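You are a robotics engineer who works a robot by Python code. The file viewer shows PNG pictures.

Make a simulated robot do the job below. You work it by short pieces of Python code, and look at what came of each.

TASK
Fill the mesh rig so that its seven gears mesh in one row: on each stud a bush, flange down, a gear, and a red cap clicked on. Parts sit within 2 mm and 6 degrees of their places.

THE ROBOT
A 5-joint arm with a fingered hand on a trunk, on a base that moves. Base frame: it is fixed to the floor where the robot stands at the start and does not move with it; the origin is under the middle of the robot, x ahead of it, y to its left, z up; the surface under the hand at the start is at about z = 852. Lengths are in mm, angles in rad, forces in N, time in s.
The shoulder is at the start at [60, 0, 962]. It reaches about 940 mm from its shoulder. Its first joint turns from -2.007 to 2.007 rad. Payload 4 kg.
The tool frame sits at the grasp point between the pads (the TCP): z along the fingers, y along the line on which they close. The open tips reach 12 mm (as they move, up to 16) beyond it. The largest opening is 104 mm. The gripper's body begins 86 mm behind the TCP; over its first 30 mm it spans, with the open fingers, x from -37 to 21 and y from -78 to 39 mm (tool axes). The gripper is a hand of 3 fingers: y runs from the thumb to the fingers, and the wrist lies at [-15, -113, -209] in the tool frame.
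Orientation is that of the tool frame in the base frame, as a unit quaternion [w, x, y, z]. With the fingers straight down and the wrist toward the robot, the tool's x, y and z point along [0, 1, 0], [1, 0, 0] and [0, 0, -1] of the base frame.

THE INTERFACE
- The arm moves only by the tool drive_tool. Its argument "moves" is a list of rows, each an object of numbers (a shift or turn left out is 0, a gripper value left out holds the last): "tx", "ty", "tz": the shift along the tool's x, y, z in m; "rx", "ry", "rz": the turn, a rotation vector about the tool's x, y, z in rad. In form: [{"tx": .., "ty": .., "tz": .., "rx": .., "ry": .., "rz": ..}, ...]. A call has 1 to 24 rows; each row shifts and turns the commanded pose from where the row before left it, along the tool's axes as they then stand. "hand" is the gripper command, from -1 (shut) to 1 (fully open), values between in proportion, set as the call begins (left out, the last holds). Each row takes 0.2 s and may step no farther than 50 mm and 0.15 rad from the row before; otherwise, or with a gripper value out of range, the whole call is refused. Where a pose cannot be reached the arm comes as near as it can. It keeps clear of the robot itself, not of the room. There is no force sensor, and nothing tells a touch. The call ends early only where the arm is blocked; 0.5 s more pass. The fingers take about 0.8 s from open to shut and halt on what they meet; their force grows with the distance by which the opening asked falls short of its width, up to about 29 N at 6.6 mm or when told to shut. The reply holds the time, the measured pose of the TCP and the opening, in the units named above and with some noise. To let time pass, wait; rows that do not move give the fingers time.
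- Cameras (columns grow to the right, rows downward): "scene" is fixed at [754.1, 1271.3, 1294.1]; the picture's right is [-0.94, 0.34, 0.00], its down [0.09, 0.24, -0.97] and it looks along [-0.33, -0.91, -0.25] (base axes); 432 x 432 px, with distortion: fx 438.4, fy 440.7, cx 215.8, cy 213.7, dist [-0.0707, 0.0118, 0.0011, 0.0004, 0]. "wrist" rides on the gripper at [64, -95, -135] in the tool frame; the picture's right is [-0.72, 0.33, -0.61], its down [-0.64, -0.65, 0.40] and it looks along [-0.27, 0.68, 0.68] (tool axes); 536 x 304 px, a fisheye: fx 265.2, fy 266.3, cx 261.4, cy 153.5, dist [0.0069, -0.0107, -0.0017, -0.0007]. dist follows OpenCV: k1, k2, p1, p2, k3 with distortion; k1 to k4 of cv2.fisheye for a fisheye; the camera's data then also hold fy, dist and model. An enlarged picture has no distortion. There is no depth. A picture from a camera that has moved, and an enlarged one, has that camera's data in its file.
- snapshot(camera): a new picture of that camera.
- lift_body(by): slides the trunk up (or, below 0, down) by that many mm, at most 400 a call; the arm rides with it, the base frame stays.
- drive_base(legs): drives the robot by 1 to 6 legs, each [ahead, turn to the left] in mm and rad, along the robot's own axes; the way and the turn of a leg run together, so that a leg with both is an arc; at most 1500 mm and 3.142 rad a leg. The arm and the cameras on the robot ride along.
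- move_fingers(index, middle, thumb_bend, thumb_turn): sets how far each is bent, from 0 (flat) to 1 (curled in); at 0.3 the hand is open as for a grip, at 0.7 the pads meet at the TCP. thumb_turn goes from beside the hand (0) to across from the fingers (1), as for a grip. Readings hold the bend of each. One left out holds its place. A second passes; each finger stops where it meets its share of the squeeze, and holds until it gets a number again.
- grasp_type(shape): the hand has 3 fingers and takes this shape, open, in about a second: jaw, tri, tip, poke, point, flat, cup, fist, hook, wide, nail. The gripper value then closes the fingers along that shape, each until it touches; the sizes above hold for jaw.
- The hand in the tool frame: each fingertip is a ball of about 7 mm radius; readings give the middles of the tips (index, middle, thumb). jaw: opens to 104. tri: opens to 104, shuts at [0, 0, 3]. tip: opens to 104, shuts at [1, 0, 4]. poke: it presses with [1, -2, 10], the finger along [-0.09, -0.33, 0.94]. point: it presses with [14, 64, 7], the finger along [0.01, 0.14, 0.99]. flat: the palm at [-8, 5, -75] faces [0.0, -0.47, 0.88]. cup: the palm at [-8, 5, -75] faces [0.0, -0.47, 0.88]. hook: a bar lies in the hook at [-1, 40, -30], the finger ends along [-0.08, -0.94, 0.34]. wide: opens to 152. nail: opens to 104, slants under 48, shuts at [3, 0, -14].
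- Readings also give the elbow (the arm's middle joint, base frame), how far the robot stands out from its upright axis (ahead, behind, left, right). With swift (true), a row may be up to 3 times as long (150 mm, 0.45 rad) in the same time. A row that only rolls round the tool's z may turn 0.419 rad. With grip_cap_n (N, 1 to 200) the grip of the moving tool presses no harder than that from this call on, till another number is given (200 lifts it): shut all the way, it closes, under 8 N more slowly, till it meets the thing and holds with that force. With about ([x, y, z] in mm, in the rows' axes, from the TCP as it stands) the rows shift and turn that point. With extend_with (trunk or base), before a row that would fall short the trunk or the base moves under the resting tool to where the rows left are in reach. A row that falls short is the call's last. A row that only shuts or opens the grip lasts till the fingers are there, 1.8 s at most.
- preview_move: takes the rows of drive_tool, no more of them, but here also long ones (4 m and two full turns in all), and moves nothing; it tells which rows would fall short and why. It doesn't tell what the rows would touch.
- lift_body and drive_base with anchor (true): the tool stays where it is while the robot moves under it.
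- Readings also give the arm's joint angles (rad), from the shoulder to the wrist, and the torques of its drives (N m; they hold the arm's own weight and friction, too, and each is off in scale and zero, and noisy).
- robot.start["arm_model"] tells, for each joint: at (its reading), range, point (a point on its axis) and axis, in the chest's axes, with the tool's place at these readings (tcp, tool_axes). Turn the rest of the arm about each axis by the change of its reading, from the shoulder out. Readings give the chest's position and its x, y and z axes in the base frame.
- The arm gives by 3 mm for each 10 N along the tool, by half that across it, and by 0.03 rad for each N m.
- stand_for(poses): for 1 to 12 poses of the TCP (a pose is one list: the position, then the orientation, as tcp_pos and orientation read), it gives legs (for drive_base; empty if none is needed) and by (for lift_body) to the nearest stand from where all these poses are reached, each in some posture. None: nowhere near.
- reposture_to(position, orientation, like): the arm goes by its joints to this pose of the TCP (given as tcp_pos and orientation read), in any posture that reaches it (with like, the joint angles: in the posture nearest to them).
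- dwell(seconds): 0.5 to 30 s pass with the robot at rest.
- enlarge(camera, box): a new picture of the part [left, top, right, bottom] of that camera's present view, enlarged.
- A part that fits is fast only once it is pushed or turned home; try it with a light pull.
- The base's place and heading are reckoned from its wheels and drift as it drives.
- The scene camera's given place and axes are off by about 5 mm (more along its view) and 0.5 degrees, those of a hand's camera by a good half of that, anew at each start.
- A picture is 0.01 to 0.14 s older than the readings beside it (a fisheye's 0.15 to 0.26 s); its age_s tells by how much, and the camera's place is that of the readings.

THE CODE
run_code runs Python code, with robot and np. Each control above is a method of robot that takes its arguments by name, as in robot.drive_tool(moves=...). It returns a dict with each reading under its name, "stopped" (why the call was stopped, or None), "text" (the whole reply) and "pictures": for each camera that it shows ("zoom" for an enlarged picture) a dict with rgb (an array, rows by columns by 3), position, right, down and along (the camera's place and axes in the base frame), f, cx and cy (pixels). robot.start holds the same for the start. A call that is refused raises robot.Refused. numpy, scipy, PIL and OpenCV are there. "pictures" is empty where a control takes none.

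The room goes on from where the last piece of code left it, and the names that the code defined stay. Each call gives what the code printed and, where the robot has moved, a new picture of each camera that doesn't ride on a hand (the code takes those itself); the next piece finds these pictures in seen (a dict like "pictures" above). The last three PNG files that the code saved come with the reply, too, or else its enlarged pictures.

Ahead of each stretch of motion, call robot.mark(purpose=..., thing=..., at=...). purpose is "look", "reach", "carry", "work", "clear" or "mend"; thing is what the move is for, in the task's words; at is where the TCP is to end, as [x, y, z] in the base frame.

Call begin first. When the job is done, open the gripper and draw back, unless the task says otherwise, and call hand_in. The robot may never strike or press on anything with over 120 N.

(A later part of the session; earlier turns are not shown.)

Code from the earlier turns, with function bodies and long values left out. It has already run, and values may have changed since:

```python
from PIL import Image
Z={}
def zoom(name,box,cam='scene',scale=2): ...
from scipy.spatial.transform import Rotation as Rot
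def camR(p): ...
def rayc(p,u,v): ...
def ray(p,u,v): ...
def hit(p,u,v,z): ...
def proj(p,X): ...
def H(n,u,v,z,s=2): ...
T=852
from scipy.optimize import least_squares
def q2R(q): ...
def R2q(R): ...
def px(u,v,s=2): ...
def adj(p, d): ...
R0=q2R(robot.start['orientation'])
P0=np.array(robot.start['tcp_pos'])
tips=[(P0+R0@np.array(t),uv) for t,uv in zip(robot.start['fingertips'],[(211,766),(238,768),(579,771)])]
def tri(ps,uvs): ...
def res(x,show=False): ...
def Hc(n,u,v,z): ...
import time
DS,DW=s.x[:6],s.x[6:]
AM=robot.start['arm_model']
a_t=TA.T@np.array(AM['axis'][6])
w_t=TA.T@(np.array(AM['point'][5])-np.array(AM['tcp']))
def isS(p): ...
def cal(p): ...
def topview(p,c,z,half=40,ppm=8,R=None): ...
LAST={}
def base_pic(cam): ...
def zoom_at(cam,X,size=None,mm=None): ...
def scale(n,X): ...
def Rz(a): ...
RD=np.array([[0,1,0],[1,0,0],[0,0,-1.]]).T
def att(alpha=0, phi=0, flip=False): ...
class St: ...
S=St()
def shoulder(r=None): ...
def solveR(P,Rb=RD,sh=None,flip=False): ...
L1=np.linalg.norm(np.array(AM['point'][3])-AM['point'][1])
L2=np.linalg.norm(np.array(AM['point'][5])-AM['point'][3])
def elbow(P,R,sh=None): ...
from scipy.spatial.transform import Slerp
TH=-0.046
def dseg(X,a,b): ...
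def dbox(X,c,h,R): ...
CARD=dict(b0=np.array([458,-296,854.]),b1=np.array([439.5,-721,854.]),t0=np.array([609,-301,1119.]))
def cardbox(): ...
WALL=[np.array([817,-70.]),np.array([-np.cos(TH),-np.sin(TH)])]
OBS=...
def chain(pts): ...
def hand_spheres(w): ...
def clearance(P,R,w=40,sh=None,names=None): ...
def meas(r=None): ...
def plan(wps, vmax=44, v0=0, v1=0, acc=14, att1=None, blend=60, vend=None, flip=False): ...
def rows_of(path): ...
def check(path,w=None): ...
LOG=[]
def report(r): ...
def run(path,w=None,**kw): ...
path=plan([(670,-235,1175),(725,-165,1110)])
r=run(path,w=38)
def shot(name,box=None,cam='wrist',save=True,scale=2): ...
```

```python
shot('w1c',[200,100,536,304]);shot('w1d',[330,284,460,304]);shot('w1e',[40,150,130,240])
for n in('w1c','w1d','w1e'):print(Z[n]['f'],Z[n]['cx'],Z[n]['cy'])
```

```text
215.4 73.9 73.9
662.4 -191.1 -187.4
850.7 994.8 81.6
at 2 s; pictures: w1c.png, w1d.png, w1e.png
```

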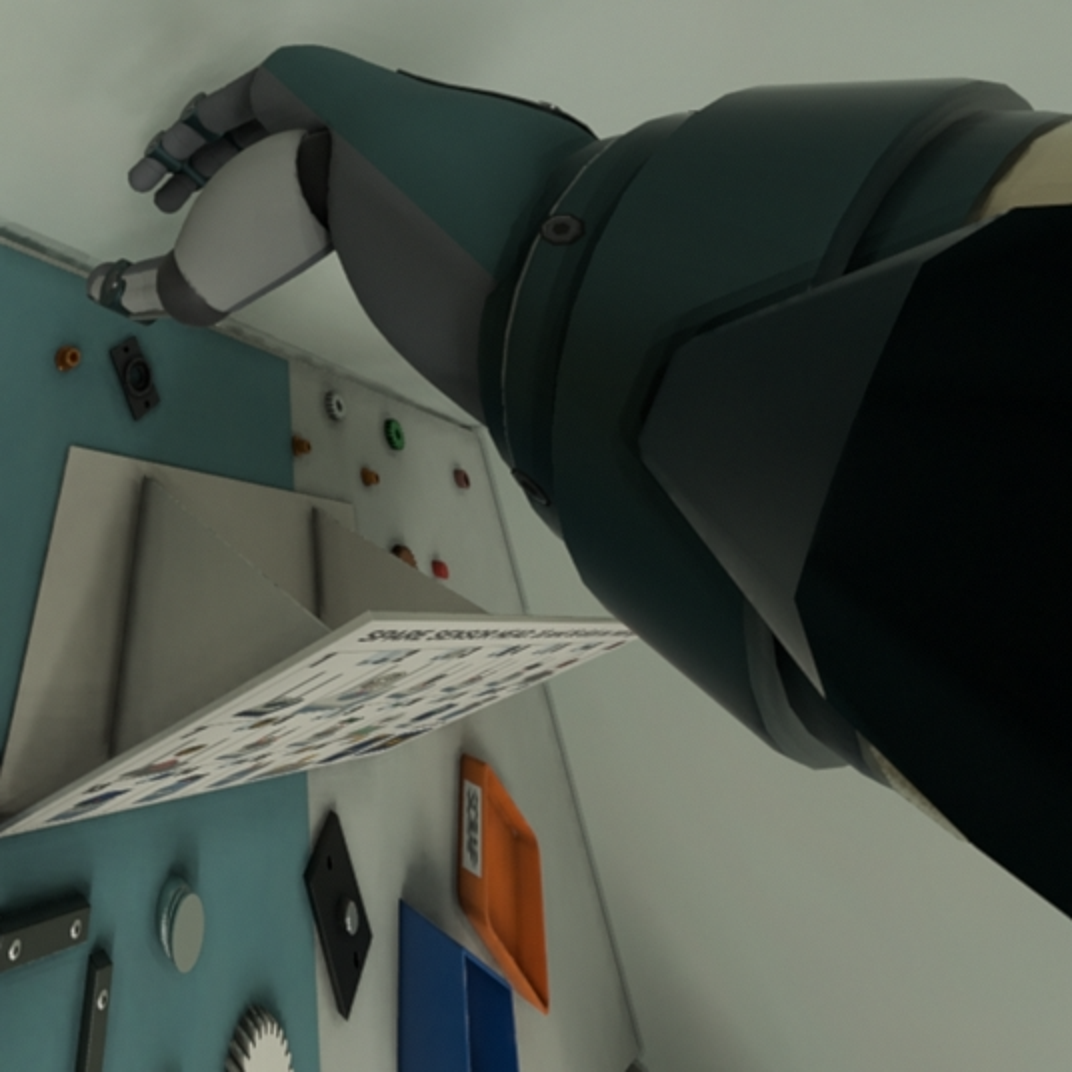

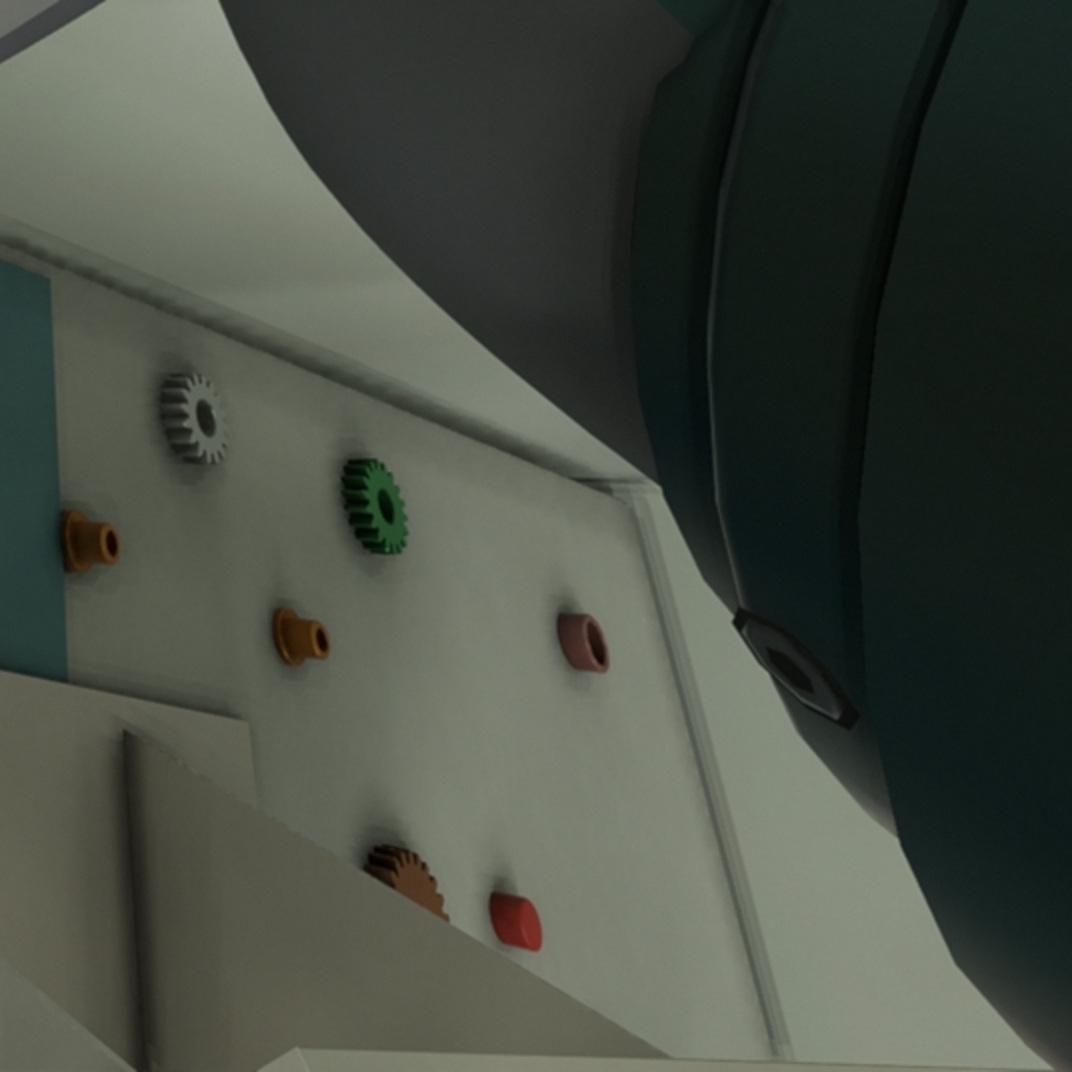

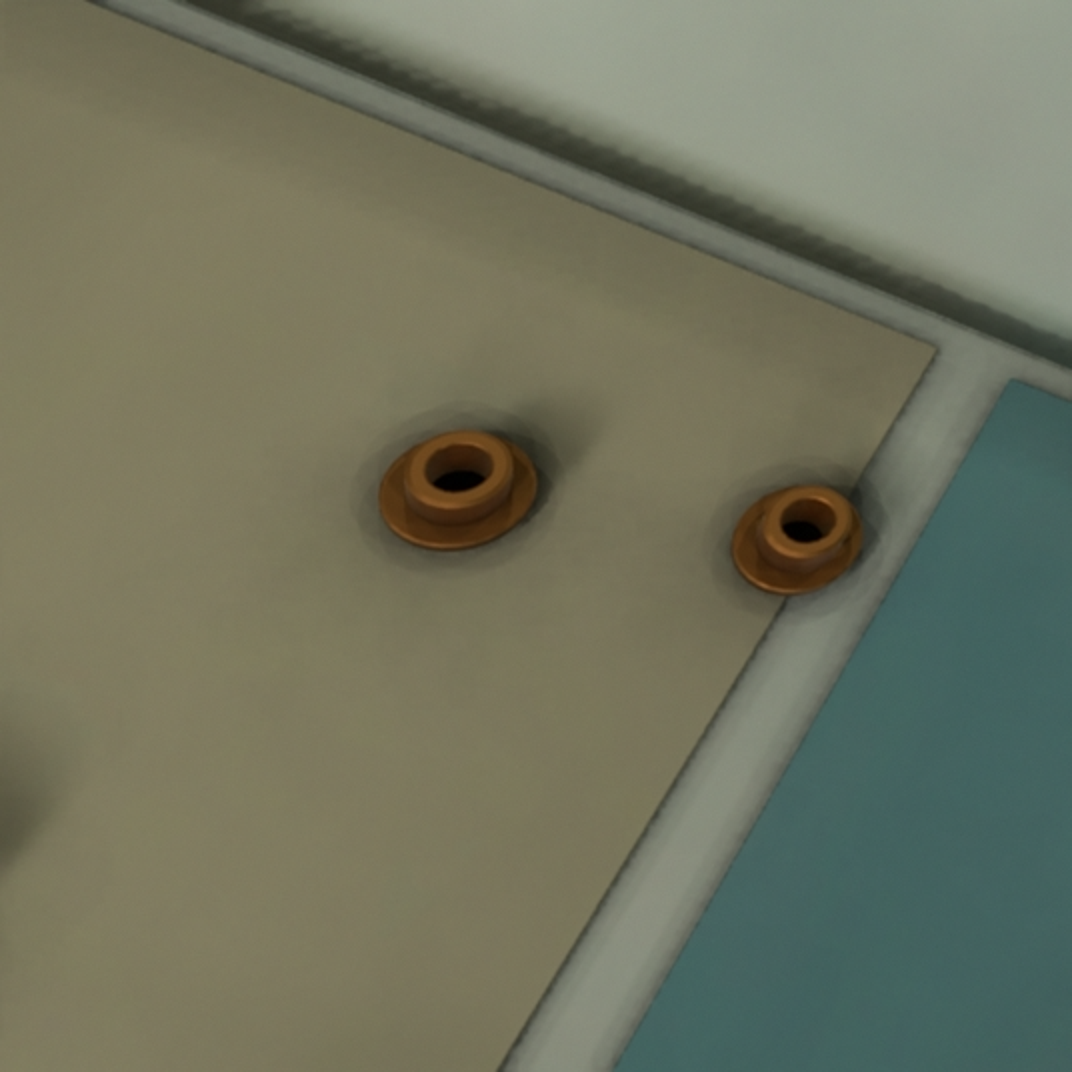

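```python
Z['g']['rd']=Z['h']['rd']=Z['n']['rd']=Z['r']['rd']=robot.start
LM={'blue':[('b',488,109),('r',684,443),('w1a',718,462)],'gold':[('e',417,413),('g',470,756)],'white':[('e',308,188),('g',907,600)],
'B1':[('q',387,401),('g',226,106),('w1e',459,468)],'B2':[('q',309,296),('g',353,110),('w1e',808,520)],'B3':[('d',287,538),('g',666,187),('w1a',857,349)],
'B4':[('d',323,358),('n',89,292),('w1b',684,974),('w1d',110,545)],'B5':[('d',345,297),('w1d',320,640)],
'grey':[('d',200,342),('w1b',782,848),('w1d',206,419)],'green':[('d',224,280),('w1b',966,939),('w1d',387,507)],'pink':[('d',283,208),('w1d',595,643)],
'cardbase':[('d',448,547),('g',680,257),('w1a',855,441)],'cardbase2':[('d',415,340),('w1d',247,720)],
'mat1':[('d',120,406),('h',306,324),('w1b',622,705)],'mat2':[('d',64,743),('g',422,77),('w1e',1013,379)],'mat3':[('e',556,159),('g',971,714)],
'tan1':[('d',62,756),('w1e',936,348)],
'bx1':[('c',164,450),('g',508,486),('w1a',660,794)],'bx2':[('c',277,427),('g',531,574),('w1a',655,972)],
'tube1':[('e',707,297),('g',485,1050)],'tube4':[('e',604,205),('g',752,851)],'ycap':[('e',332,238),('g',826,626)],'nut1':[('e',515,183),('g',898,720)],'nut2':[('e',556,220),('g',835,766)],
'bplate':[('e',110,130),('h',435,1033),('w1c',351,917)],'ridge0':[('k',262,264),('g',775,225),('w1c',368,613)],'cap6':[('r',657,751),('w1a',686,611)],
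'bkt1':[('d',231,530),('w1b',112,668)],'bkt2':[('d',333,500),('w1b',177,843)],'leg1':[('d',466,490),('w1a',930,470)],'leg2':[('d',442,362),('w1d',124,729)],
'cardb0':[('g',646,503),('w1a',774,835)]}
ZK={}
def skey(p): return None if isS(p) else round(p['rd']['time_s'],2)
def bundle(show=True):
    global DS,DW,DST,XL
    keys=sorted({skey(Z[o[0]]) for v in LM.values() for o in v}-{None});names=list(LM)
    obs=[(i,o[0],rayc(Z[o[0]],*px(*o[1:3])),Z[o[0]]['f']) for i,n in enumerate(names) for o in LM[n]]
    pics=sorted({o[1] for o in obs})
    X0=np.array([tri([cal(Z[o[0]]) for o in LM[n]],[px(*o[1:3]) for o in LM[n]]) for n in names])
    tipr=[rayc(Z['m'],*px(*uv)) for X,uv in tips]
    def f(x,sh=False):
        d=x[12:12+6*len(keys)].reshape(-1,6);X=x[12+6*len(keys):].reshape(-1,3);C={}
        for n in pics+['m']:
            p=Z[n];q=adj(p,x[:6]) if isS(p) else adj(p,x[6:12]+d[keys.index(skey(p))]);C[n]=(q['position'],camR(q))
        r=[]
        for i,n,dc,ff in obs:
            o,R=C[n];v=R.T@(X[i]-o);D=np.linalg.norm(v);e=np.cross(v/D,dc);sig=np.hypot(0.7*dc[2]**1.5/ff,0.15/D);r+=list(e/sig)
            if sh and np.linalg.norm(e/sig)>3: print('  outlier',names[i],n,np.linalg.norm(e)*D)
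        for (Xt,uv),dc in zip(tips,tipr):
            o,R=C['m'];r+=list(np.cross(R.T@(Xt-o),dc)/1.)
        for n,(z,sg) in ZK.items(): r.append((X[names.index(n),2]-z)/sg)
        r+=list(x[:3]/[3,3,8])+list(x[3:6]/0.006)+list(x[6:9]/[2,2,4])+list(x[9:12]/0.004)+list((d/([.3]*3+[.0015]*3)).ravel())
        return np.array(r)
    x0=np.r_[DS,DW,np.zeros(6*len(keys)),X0.ravel()];xs=np.r_[([1]*3+[.002]*3)*(2+len(keys)),np.ones(X0.size)]
    s=least_squares(f,x0,x_scale=xs,loss='soft_l1',max_nfev=25);f(s.x,True)
    DS,DW=s.x[:6],s.x[6:12];DST=dict(zip(keys,s.x[12:12+6*len(keys)].reshape(-1,6)));XL=dict(zip(names,s.x[12+6*len(keys):].reshape(-1,3)))
    sd=np.sqrt(np.diag(np.linalg.pinv(s.jac.T@s.jac)))
    print('cost',s.cost,'DS',DS[:3],DS[3:]*57.3,'DW',DW[:3],DW[3:]*57.3,'sd',sd[6:9],sd[9:12]*57.3)
    if show:
        for k in keys: print(k,DST[k][:3],DST[k][3:]*57.3)
        for n in names: print(n,XL[n],end='; ')
DST={}
def cal(p): return adj(p,DS) if isS(p) else adj(p,DW+(DST.get(skey(p),0) if 'rd' in p else 0))
def Hc(n,u,v,z): return hit(cal(Z[n]),*px(u,v),z)
ZK={'mat1':(852,1.5),'mat2':(852,1.5),'mat3':(852,1.5)}
t0=time.time();bundle();print(time.time()-t0)
print('brown',Hc('w1d',412,912,864),'cap7',Hc('w1d',528,924,865))
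print('table edge',Hc('w1e',400,118,851),Hc('w1e',1000,340,851),Hc('w1d',300,365,851),Hc('w1d',628,500,851))
```

```text
cost 14.921172907791355 DS [1.04 1.01 5.72] [-0.27  0.34 -0.14] DW [-0.61 -0.69 -8.62] [-0.25  0.14  0.06] sd [1.57 1.29 1.36] [0.17 0.14 0.13]
0.0 [-0.04 -0.02  0.09] [ 0.05 -0.01 -0.04]
2.2 [ 0.03  0.01 -0.11] [-0.1   0.03  0.05]
blue [ 626.03 -192.34  863.99]; gold [ 363.28 -217.91  864.21]; white [ 322.25 -520.99  863.96]; B1 [746.8  -22.69 868.71]; B2 [755.86 -73.79 868.93]; B3 [ 715.65 -279.25  869.89]; B4 [ 684.05 -622.44  867.28]; B5 [ 664.47 -768.9   866.69]; grey [ 740.15 -712.65  860.04]; green [ 723.56 -859.08  861.89]; pink [  684.29 -1053.3    864.5 ]; cardbase [ 650.58 -301.93  853.74]; cardbase2 [ 632.86 -733.88  848.36]; mat1 [ 780.09 -616.    852.05]; mat2 [801.72 -95.06 851.57]; mat3 [ 210.1  -590.43  851.21]; tan1 [802.17 -78.91 851.98]; bx1 [ 494.71 -209.36  887.09]; bx2 [ 443.76 -230.19  887.16]; tube1 [ 261.62 -246.44  885.02]; tube4 [ 257.06 -372.29  885.9 ]; ycap [ 334.73 -437.13  865.79]; nut1 [ 251.32 -501.3   864.64]; nut2 [ 253.41 -442.02  864.69]; bplate [ 371.18 -627.34  866.45]; ridge0 [ 609.09 -299.25 1116.96]; cap6 [ 553.62 -201.09  865.  ]; bkt1 [ 736.68 -343.33  858.22]; bkt2 [ 692.62 -376.52  858.69]; leg1 [ 636.19 -384.9   856.01]; leg2 [ 626.23 -634.14  858.08]; cardb0 [ 458.48 -293.68  858.74]; 4.78135871887207
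brown [ 576.96 -812.5   864.  ] cap7 [ 573.45 -909.27  865.  ]
table edge [808.85  20.43 851.  ] [809.25 -89.21 851.  ] [ 779.72 -818.96  851.  ] [  765.32 -1188.55   851.  ]
at 2 s; pictures: none, as the robot has not moved
```

```python
def tcp_for(X,g,Rb=RD):
    # TCP such that tool-frame point g lies at X
    P=np.array(X,float)
    for _ in range(4): P=np.array(X,float)-solveR(P,Rb)@np.array(g,float)
    return P
GB=np.array([-2.1,0.7,3.7])
tg=tcp_for([*XL['B1'][:2],897],GB);print(tg)
S.P=S.P+np.array([1.2,-0.4,2.0])
path=plan([(740,-25,1010),tg],blend=90);print(len(path),check(path))
r=run(path);print(r['joint angles'],r['fingertips'])
shot('w2',save=False);shot('w2a',[0,100,200,300]);shot('w2b',[200,160,300,260])
LAST['scene']=robot.snapshot(camera='scene')['pictures']['scene']
shot('s2',[35,205,107,277],'scene')
```

```text
[746.21 -20.55 900.7 ]
9 {'wall': 21}
t 4.4 tcp [750.6 -21.2 901.9] err [ 4.39 -0.65  1.2 ] rot [ 0.4  -0.09 -0.52] w 36.3 stop None
[0.052, 0.644, 0.0, 1.314, 0.0, 0.538, 0.012] [[5.2, 26.6, 4.8], [-10.6, 26.1, 4.5], [-0.2, -27.6, 3.3]]
at 5 s; pictures: scene, w2a.png, w2b.png, s2.png
```

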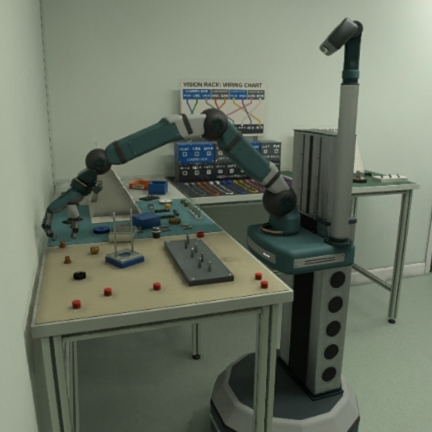

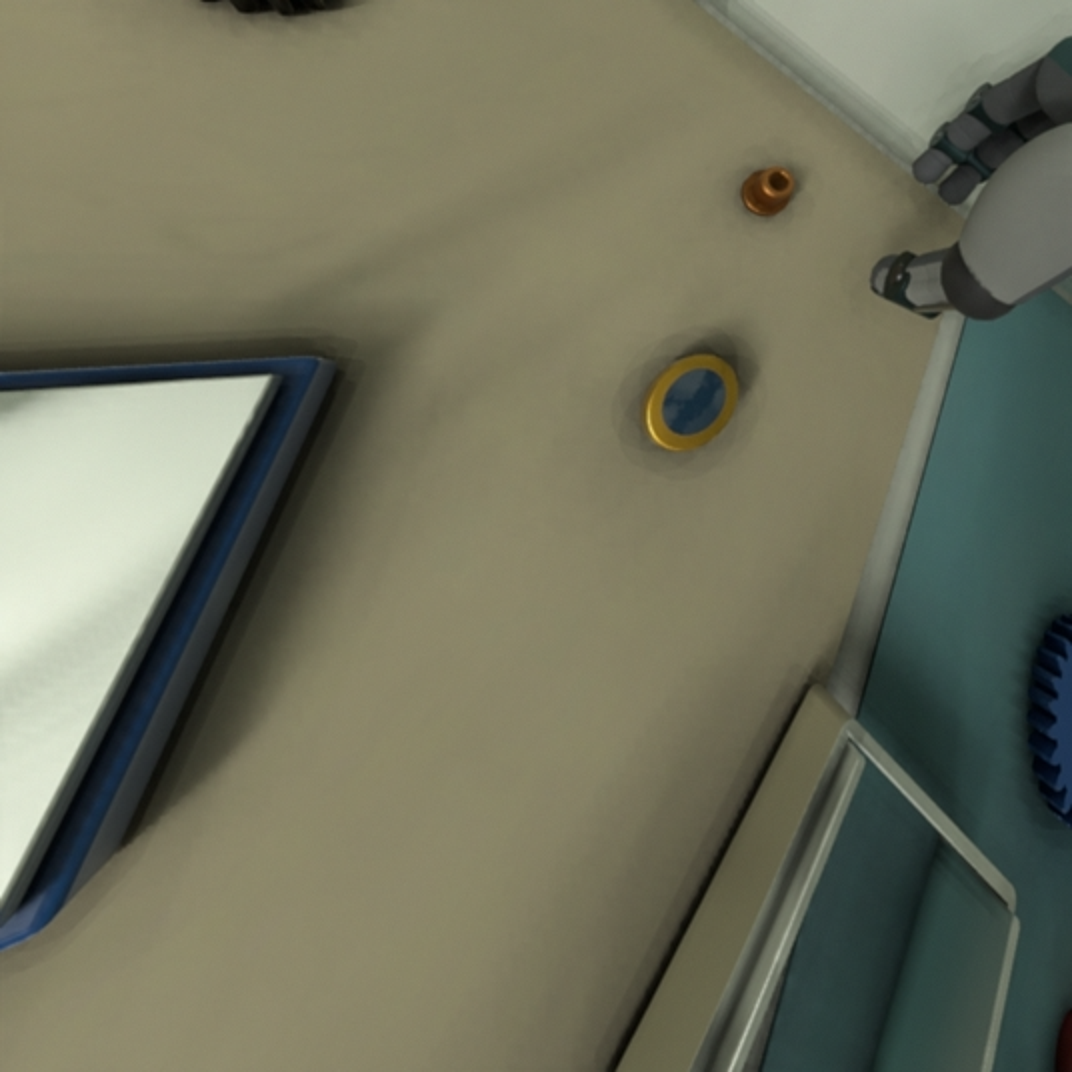

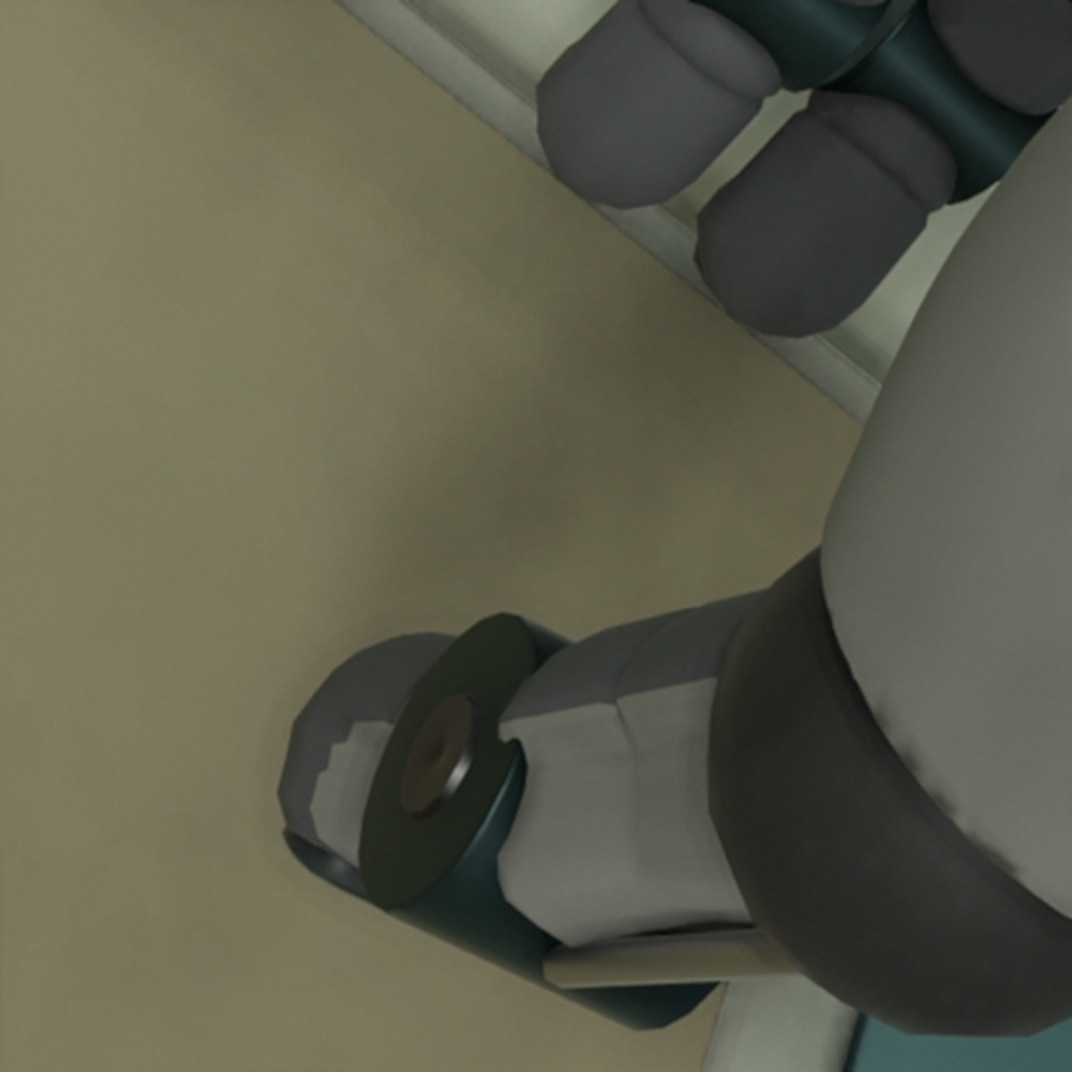

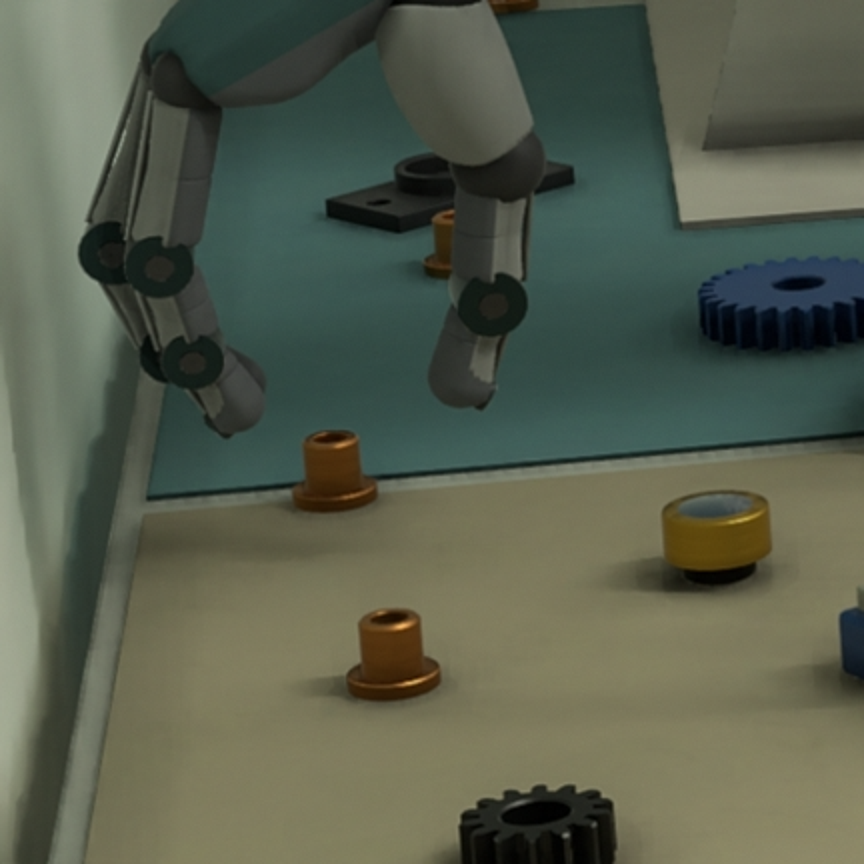

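```python
a=robot.start['pictures']['scene']['rgb'].astype(float);b=LAST['scene']['rgb'].astype(float)
d=np.clip(np.abs(a-b).sum(2)*2,0,255).astype(np.uint8)
Image.fromarray(d[150:340,30:300]).resize((1080,760),Image.NEAREST).save('t.png')
shot('w2c',[130,130,220,220])
print(tri([cal(Z['s2']),cal(Z['w2a'])],[px(390,617),px(778,180)]),Hc('s2',390,617,868.7),Hc('w2a',778,180,868.7),Hc('s2',331,437,868.9))
P,R=meas()
for t in S.r['fingertips']:
    X=P+R@np.array(t);print(proj(cal(Z['w2b']),X)*2+.5,proj(cal(Z['s2']),X)*2+.5, 7/np.linalg.norm(X-cal(Z['w2b'])['position'])*Z['w2b']['f']*2)
```

```text
[748.59  32.19 857.59] [745.92  68.69 868.7 ] [746.34  32.65 868.7 ] [755.72 -74.48 868.9 ]
[[616.94 116.6 ]] [[232.9  406.45]] 90.28692165514036
[[762.48 243.85]] [[238.75 386.46]] 88.20426961586189
[[407.02 761.36]] [[464.34 376.01]] 104.68746966727583
at 5 s; pictures: t.png, w2c.png
```

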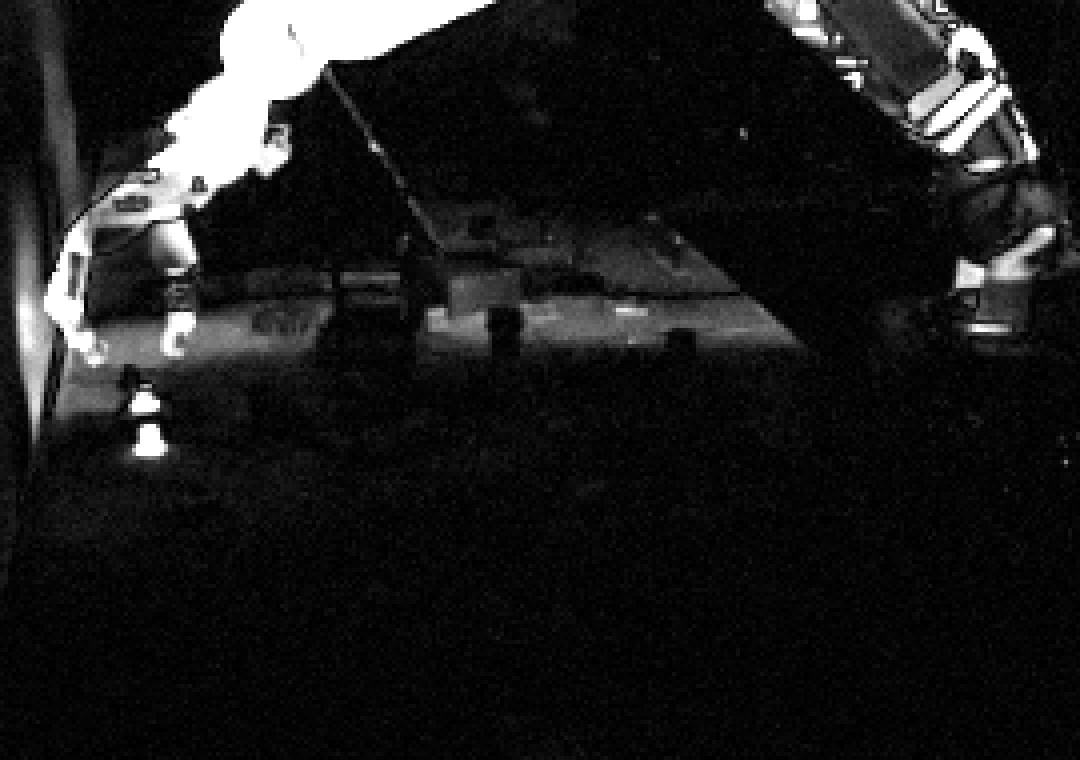

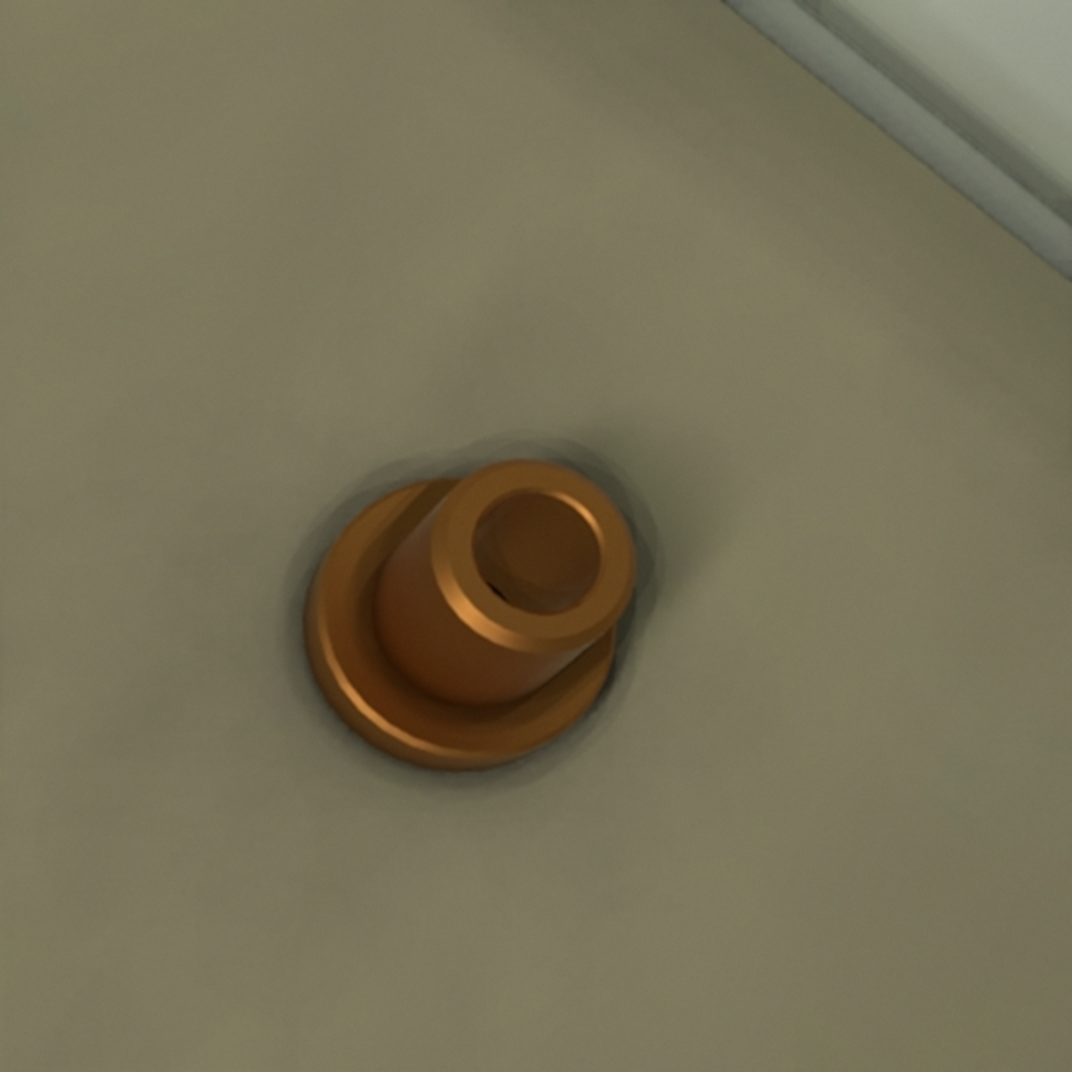

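```python
print(Hc('w2c',537,551,868.7))
r=robot.dwell(seconds=0.5);report(r);print(r['joint angles'])
shot('w3',save=False);shot('w3a',[0,100,200,300]);shot('w3c',[100,100,190,190]);shot('s3',[35,205,107,277],'scene')
```

```text
[745.87  32.15 868.7 ]
t 5.2 tcp [750.5 -21.4 902.2] err [ 4.29 -0.85  1.5 ] rot [ 0.4  -0.09 -0.52] w 36.3 stop None
[0.054, 0.644, 0.0, 1.314, 0.0, 0.538, 0.012]
at 5 s; pictures: scene, w3a.png, w3c.png, s3.png
```

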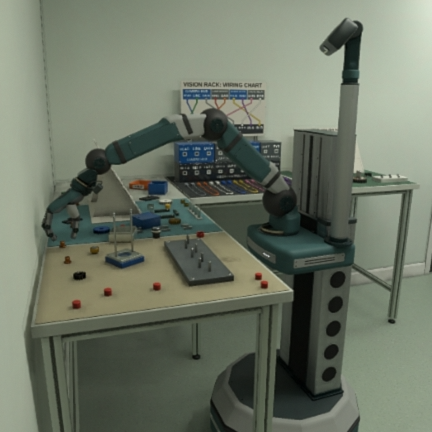

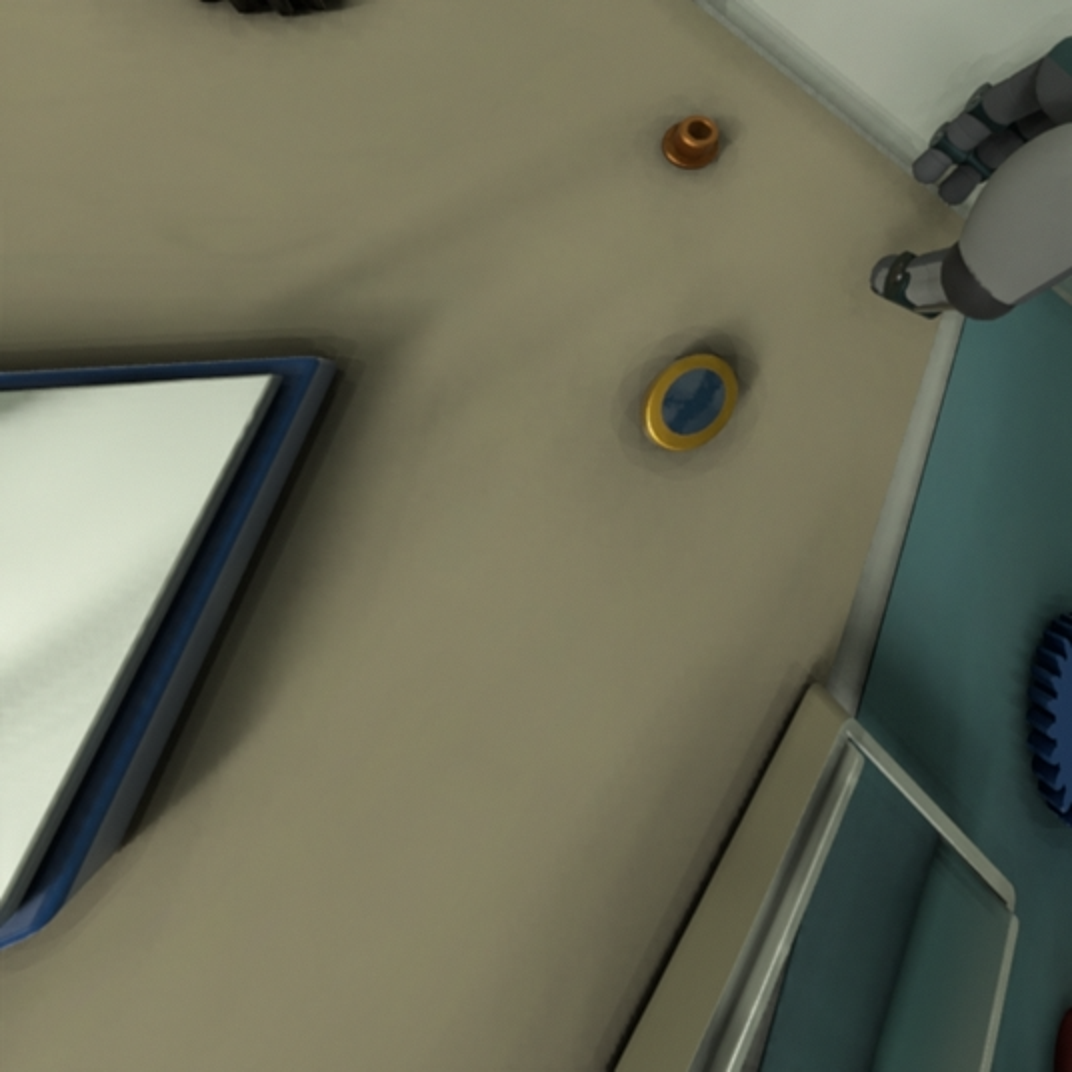

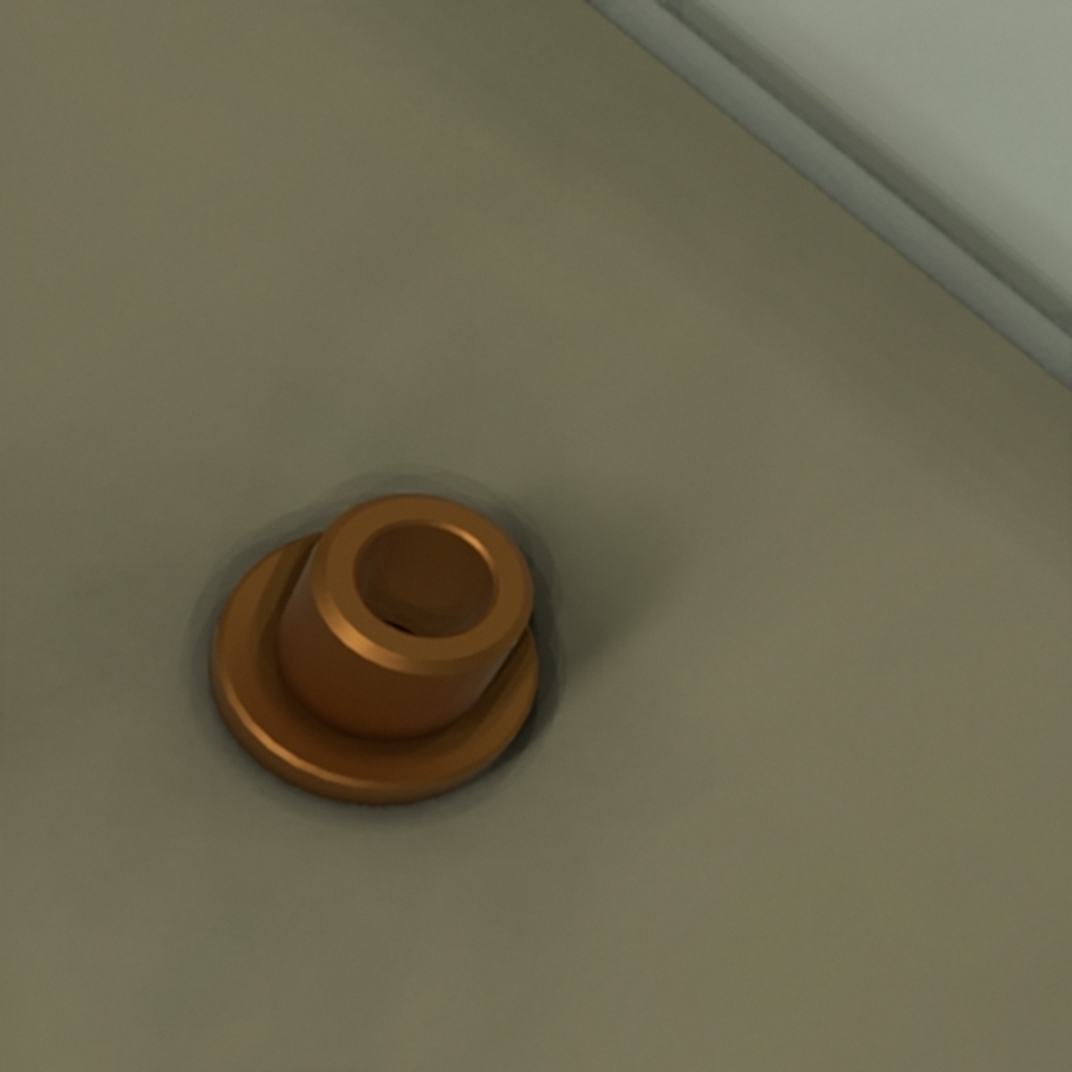

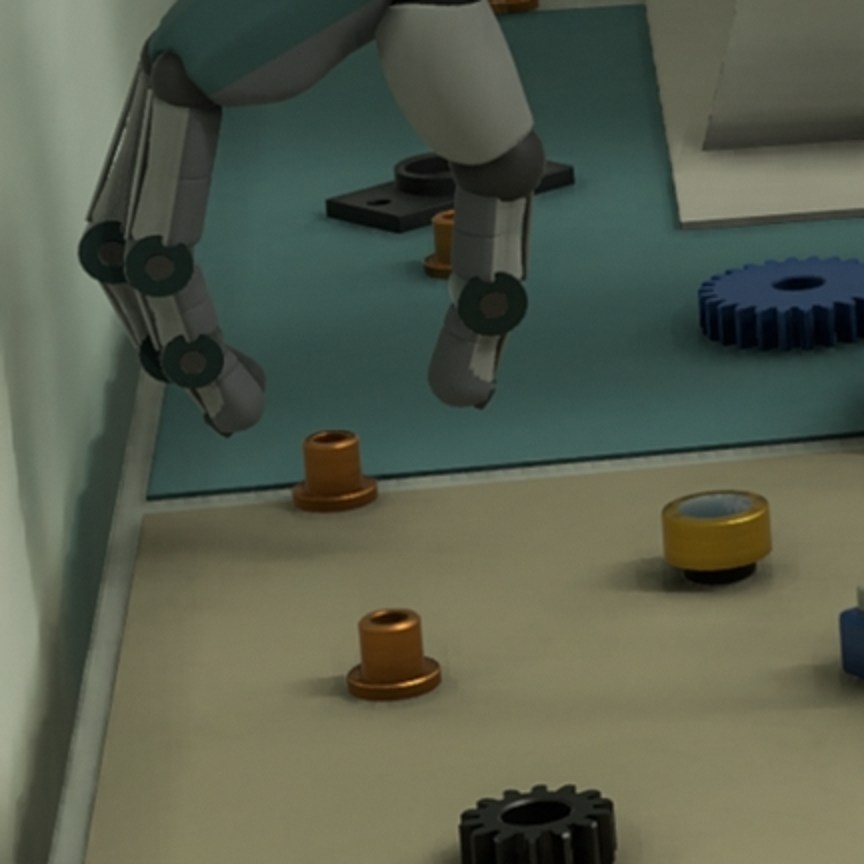

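```python
LM['B1n']=[('s3',390,617),('w3c',426,581)]
LM['lensY']=[('s3',716,505),('w1a',359,326),('w3a',694,401)]
LM['tray1']=[('w1a',477,465),('w3a',851,724),('g',220,308)]
LM['jig1']=[('w3a',275,375),('p',459,335)]
LM['B2'].append(('s3',331,437));LM['blue'].append(('s3',797,283))
TIPS=[('m',robot.start,0,(211,766)),('m',robot.start,1,(238,768)),('m',robot.start,2,(579,771)),('s3',S.r,0,(234,403)),('s3',S.r,2,(459,376))]
TIPW=[('w2b',(6.1,25.9,4.3),(626,120)),('w2b',(-10.6,26.1,4.5),(785,249)),('w2b',(-0.2,-27.6,3.3),(395,755))]
def bundle(show=True):
    global DS,DW,DST,XL
    keys=sorted({skey(Z[o[0]]) for v in LM.values() for o in v}-{None});names=list(LM)
    obs=[(i,o[0],rayc(Z[o[0]],*px(*o[1:3])),Z[o[0]]['f']) for i,n in enumerate(names) for o in LM[n]]
    pics=sorted({o[1] for o in obs}|{t[0] for t in TIPS})
    X0=np.array([tri([cal(Z[o[0]]) for o in LM[n]],[px(*o[1:3]) for o in LM[n]]) for n in names])
    tp=[(n,meas(r)[0]+meas(r)[1]@np.array(r['fingertips'][k]),rayc(Z[n],*px(*uv))) for n,r,k,uv in TIPS]
    tw=[(n,meas(Z[n]['rd'])[0]+meas(Z[n]['rd'])[1]@np.array(t),rayc(Z[n],*px(*uv))) for n,t,uv in TIPW]
    def f(x,sh=False):
        d=x[12:12+6*len(keys)].reshape(-1,6);X=x[12+6*len(keys):].reshape(-1,3);C={}
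        for n in pics:
            p=Z[n];q=adj(p,x[:6]) if isS(p) else adj(p,x[6:12]+d[keys.index(skey(p))]);C[n]=(q['position'],camR(q))
        r=[]
        for i,n,dc,ff in obs:
            o,R=C[n];v=R.T@(X[i]-o);D=np.linalg.norm(v);e=np.cross(v/D,dc);sig=np.hypot(0.7*dc[2]**1.5/ff,0.15/D);r+=list(e/sig)
            if sh and np.linalg.norm(e/sig)>3: print('  outlier',names[i],n,np.linalg.norm(e)*D)
        for n,Xt,dc in tp:
            o,R=C[n];e=np.cross(R.T@(Xt-o),dc);r+=list(e/1.)
            if sh and show: print('  tip',n,e)
        for n,Xt,dc in tw:
            q=adj(Z[n],x[6:12]);e=np.cross(camR(q).T@(Xt-q['position']),dc);r+=list(e/1.)
            if sh and show: print('  tipw',n,e)
        for n,(z,sg) in ZK.items(): r.append((X[names.index(n),2]-z)/sg)
        r+=list(x[:3]/[3,3,8])+list(x[3:6]/0.006)+list(x[6:9]/[2,2,4])+list(x[9:12]/0.004)+list((d/([.3]*3+[.0015]*3)).ravel())
        return np.array(r)
    x0=np.r_[DS,DW,np.zeros(6*len(keys)),X0.ravel()];xs=np.r_[([1]*3+[.002]*3)*(2+len(keys)),np.ones(X0.size)]
    s=least_squares(f,x0,x_scale=xs,loss='soft_l1',max_nfev=25);f(s.x,True)
    DS,DW=s.x[:6],s.x[6:12];DST=dict(zip(keys,s.x[12:12+6*len(keys)].reshape(-1,6)));XL=dict(zip(names,s.x[12+6*len(keys):].reshape(-1,3)))
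    sd=np.sqrt(np.diag(np.linalg.pinv(s.jac.T@s.jac)))
    print('cost',s.cost,'DS',DS[:3],DS[3:]*57.3,'DW',DW[:3],DW[3:]*57.3,'sd',sd[6:9],sd[9:12]*57.3)
    if show:
        for k in keys: print(k,DST[k][:3],DST[k][3:]*57.3)
        for n in names: print(n,XL[n],end='; ')
bundle();print()
for b in('B1n','B2','B3'):
    P=tcp_for([*XL[b][:2],864.5],GB);print(b,P,{k:round(v) for k,v in clearance(P,solveR(P),36).items() if v<40})
```

```text
tip m [0.17 1.04 0.26]
  tip m [-0.55 -0.68 -0.3 ]
  tip m [-0.18 -0.48 -0.14]
  tip s3 [0.64 1.23 0.17]
  tip s3 [-0.07 -0.38 -0.  ]
  tipw w2b [-0.31  0.61 -0.05]
  tipw w2b [-0.14  1.05 -0.12]
  tipw w2b [ 0.79 -1.14  0.43]
cost 20.954457979771416 DS [ 1.81 -0.12  8.39] [-0.27  0.31 -0.26] DW [-0.93 -1.02 -7.56] [-0.31  0.03 -0.06] sd [0.73 0.78 0.88] [0.17 0.11 0.1 ]
0.0 [ 0.   -0.07  0.01] [ 0.03 -0.   -0.04]
2.2 [ 0.03  0.09 -0.24] [-0.17  0.02  0.05]
5.2 [-0.02 -0.06  0.19] [ 0.03  0.01 -0.01]
blue [ 625.47 -192.18  864.2 ]; gold [ 363.09 -218.03  864.86]; white [ 322.44 -520.6   864.48]; B1 [745.73 -22.74 868.87]; B2 [754.79 -73.68 869.11]; B3 [ 714.92 -278.68  869.97]; B4 [ 683.73 -621.01  867.25]; B5 [ 664.35 -767.44  866.53]; grey [ 739.77 -710.86  859.87]; green [ 723.38 -857.18  861.61]; pink [  684.4  -1051.69   864.03]; cardbase [ 649.96 -301.39  853.94]; cardbase2 [ 632.71 -732.67  848.27]; mat1 [ 779.47 -614.31  851.9 ]; mat2 [800.5  -94.83 851.59]; mat3 [ 210.42 -590.34  851.74]; tan1 [800.94 -78.72 852.02]; bx1 [ 494.37 -209.29  887.49]; bx2 [ 443.52 -230.16  887.63]; tube1 [ 261.65 -246.66  885.76]; tube4 [ 257.23 -372.32  886.56]; ycap [ 334.81 -436.86  866.35]; nut1 [ 251.59 -501.11  865.26]; nut2 [ 253.61 -441.92  865.35]; bplate [ 371.4  -626.69  866.89]; ridge0 [ 609.32 -299.19 1116.4 ]; cap6 [ 553.12 -201.    865.06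]; bkt1 [ 735.93 -342.41  858.29]; bkt2 [ 692.03 -375.62  858.82]; leg1 [ 635.71 -384.14  856.2 ]; leg2 [ 626.03 -633.04  858.08]; cardb0 [ 458.26 -293.48  859.31]; B1n [745.15  69.03 869.28]; lensY [666.33  16.03 870.22]; tray1 [614.91 -64.66 882.41]; jig1 [641.03  97.3  873.94]; 
B1n [744.29  71.07 868.2 ] {'wall': 25, 'rods': 5}
B2 [754.36 -71.51 868.2 ] {'wall': 10}
B3 [ 715.14 -276.48  868.2 ] {'card': 26}
at 5 s; pictures: none, as the robot has not moved
```

```python
shot('s4',[0,330,102,432],'scene');shot('s5',[20,130,92,202],'scene');shot('s6',[30,150,140,260],'scene')
```

```text
at 5 s; pictures: s4.png, s5.png, s6.png
```

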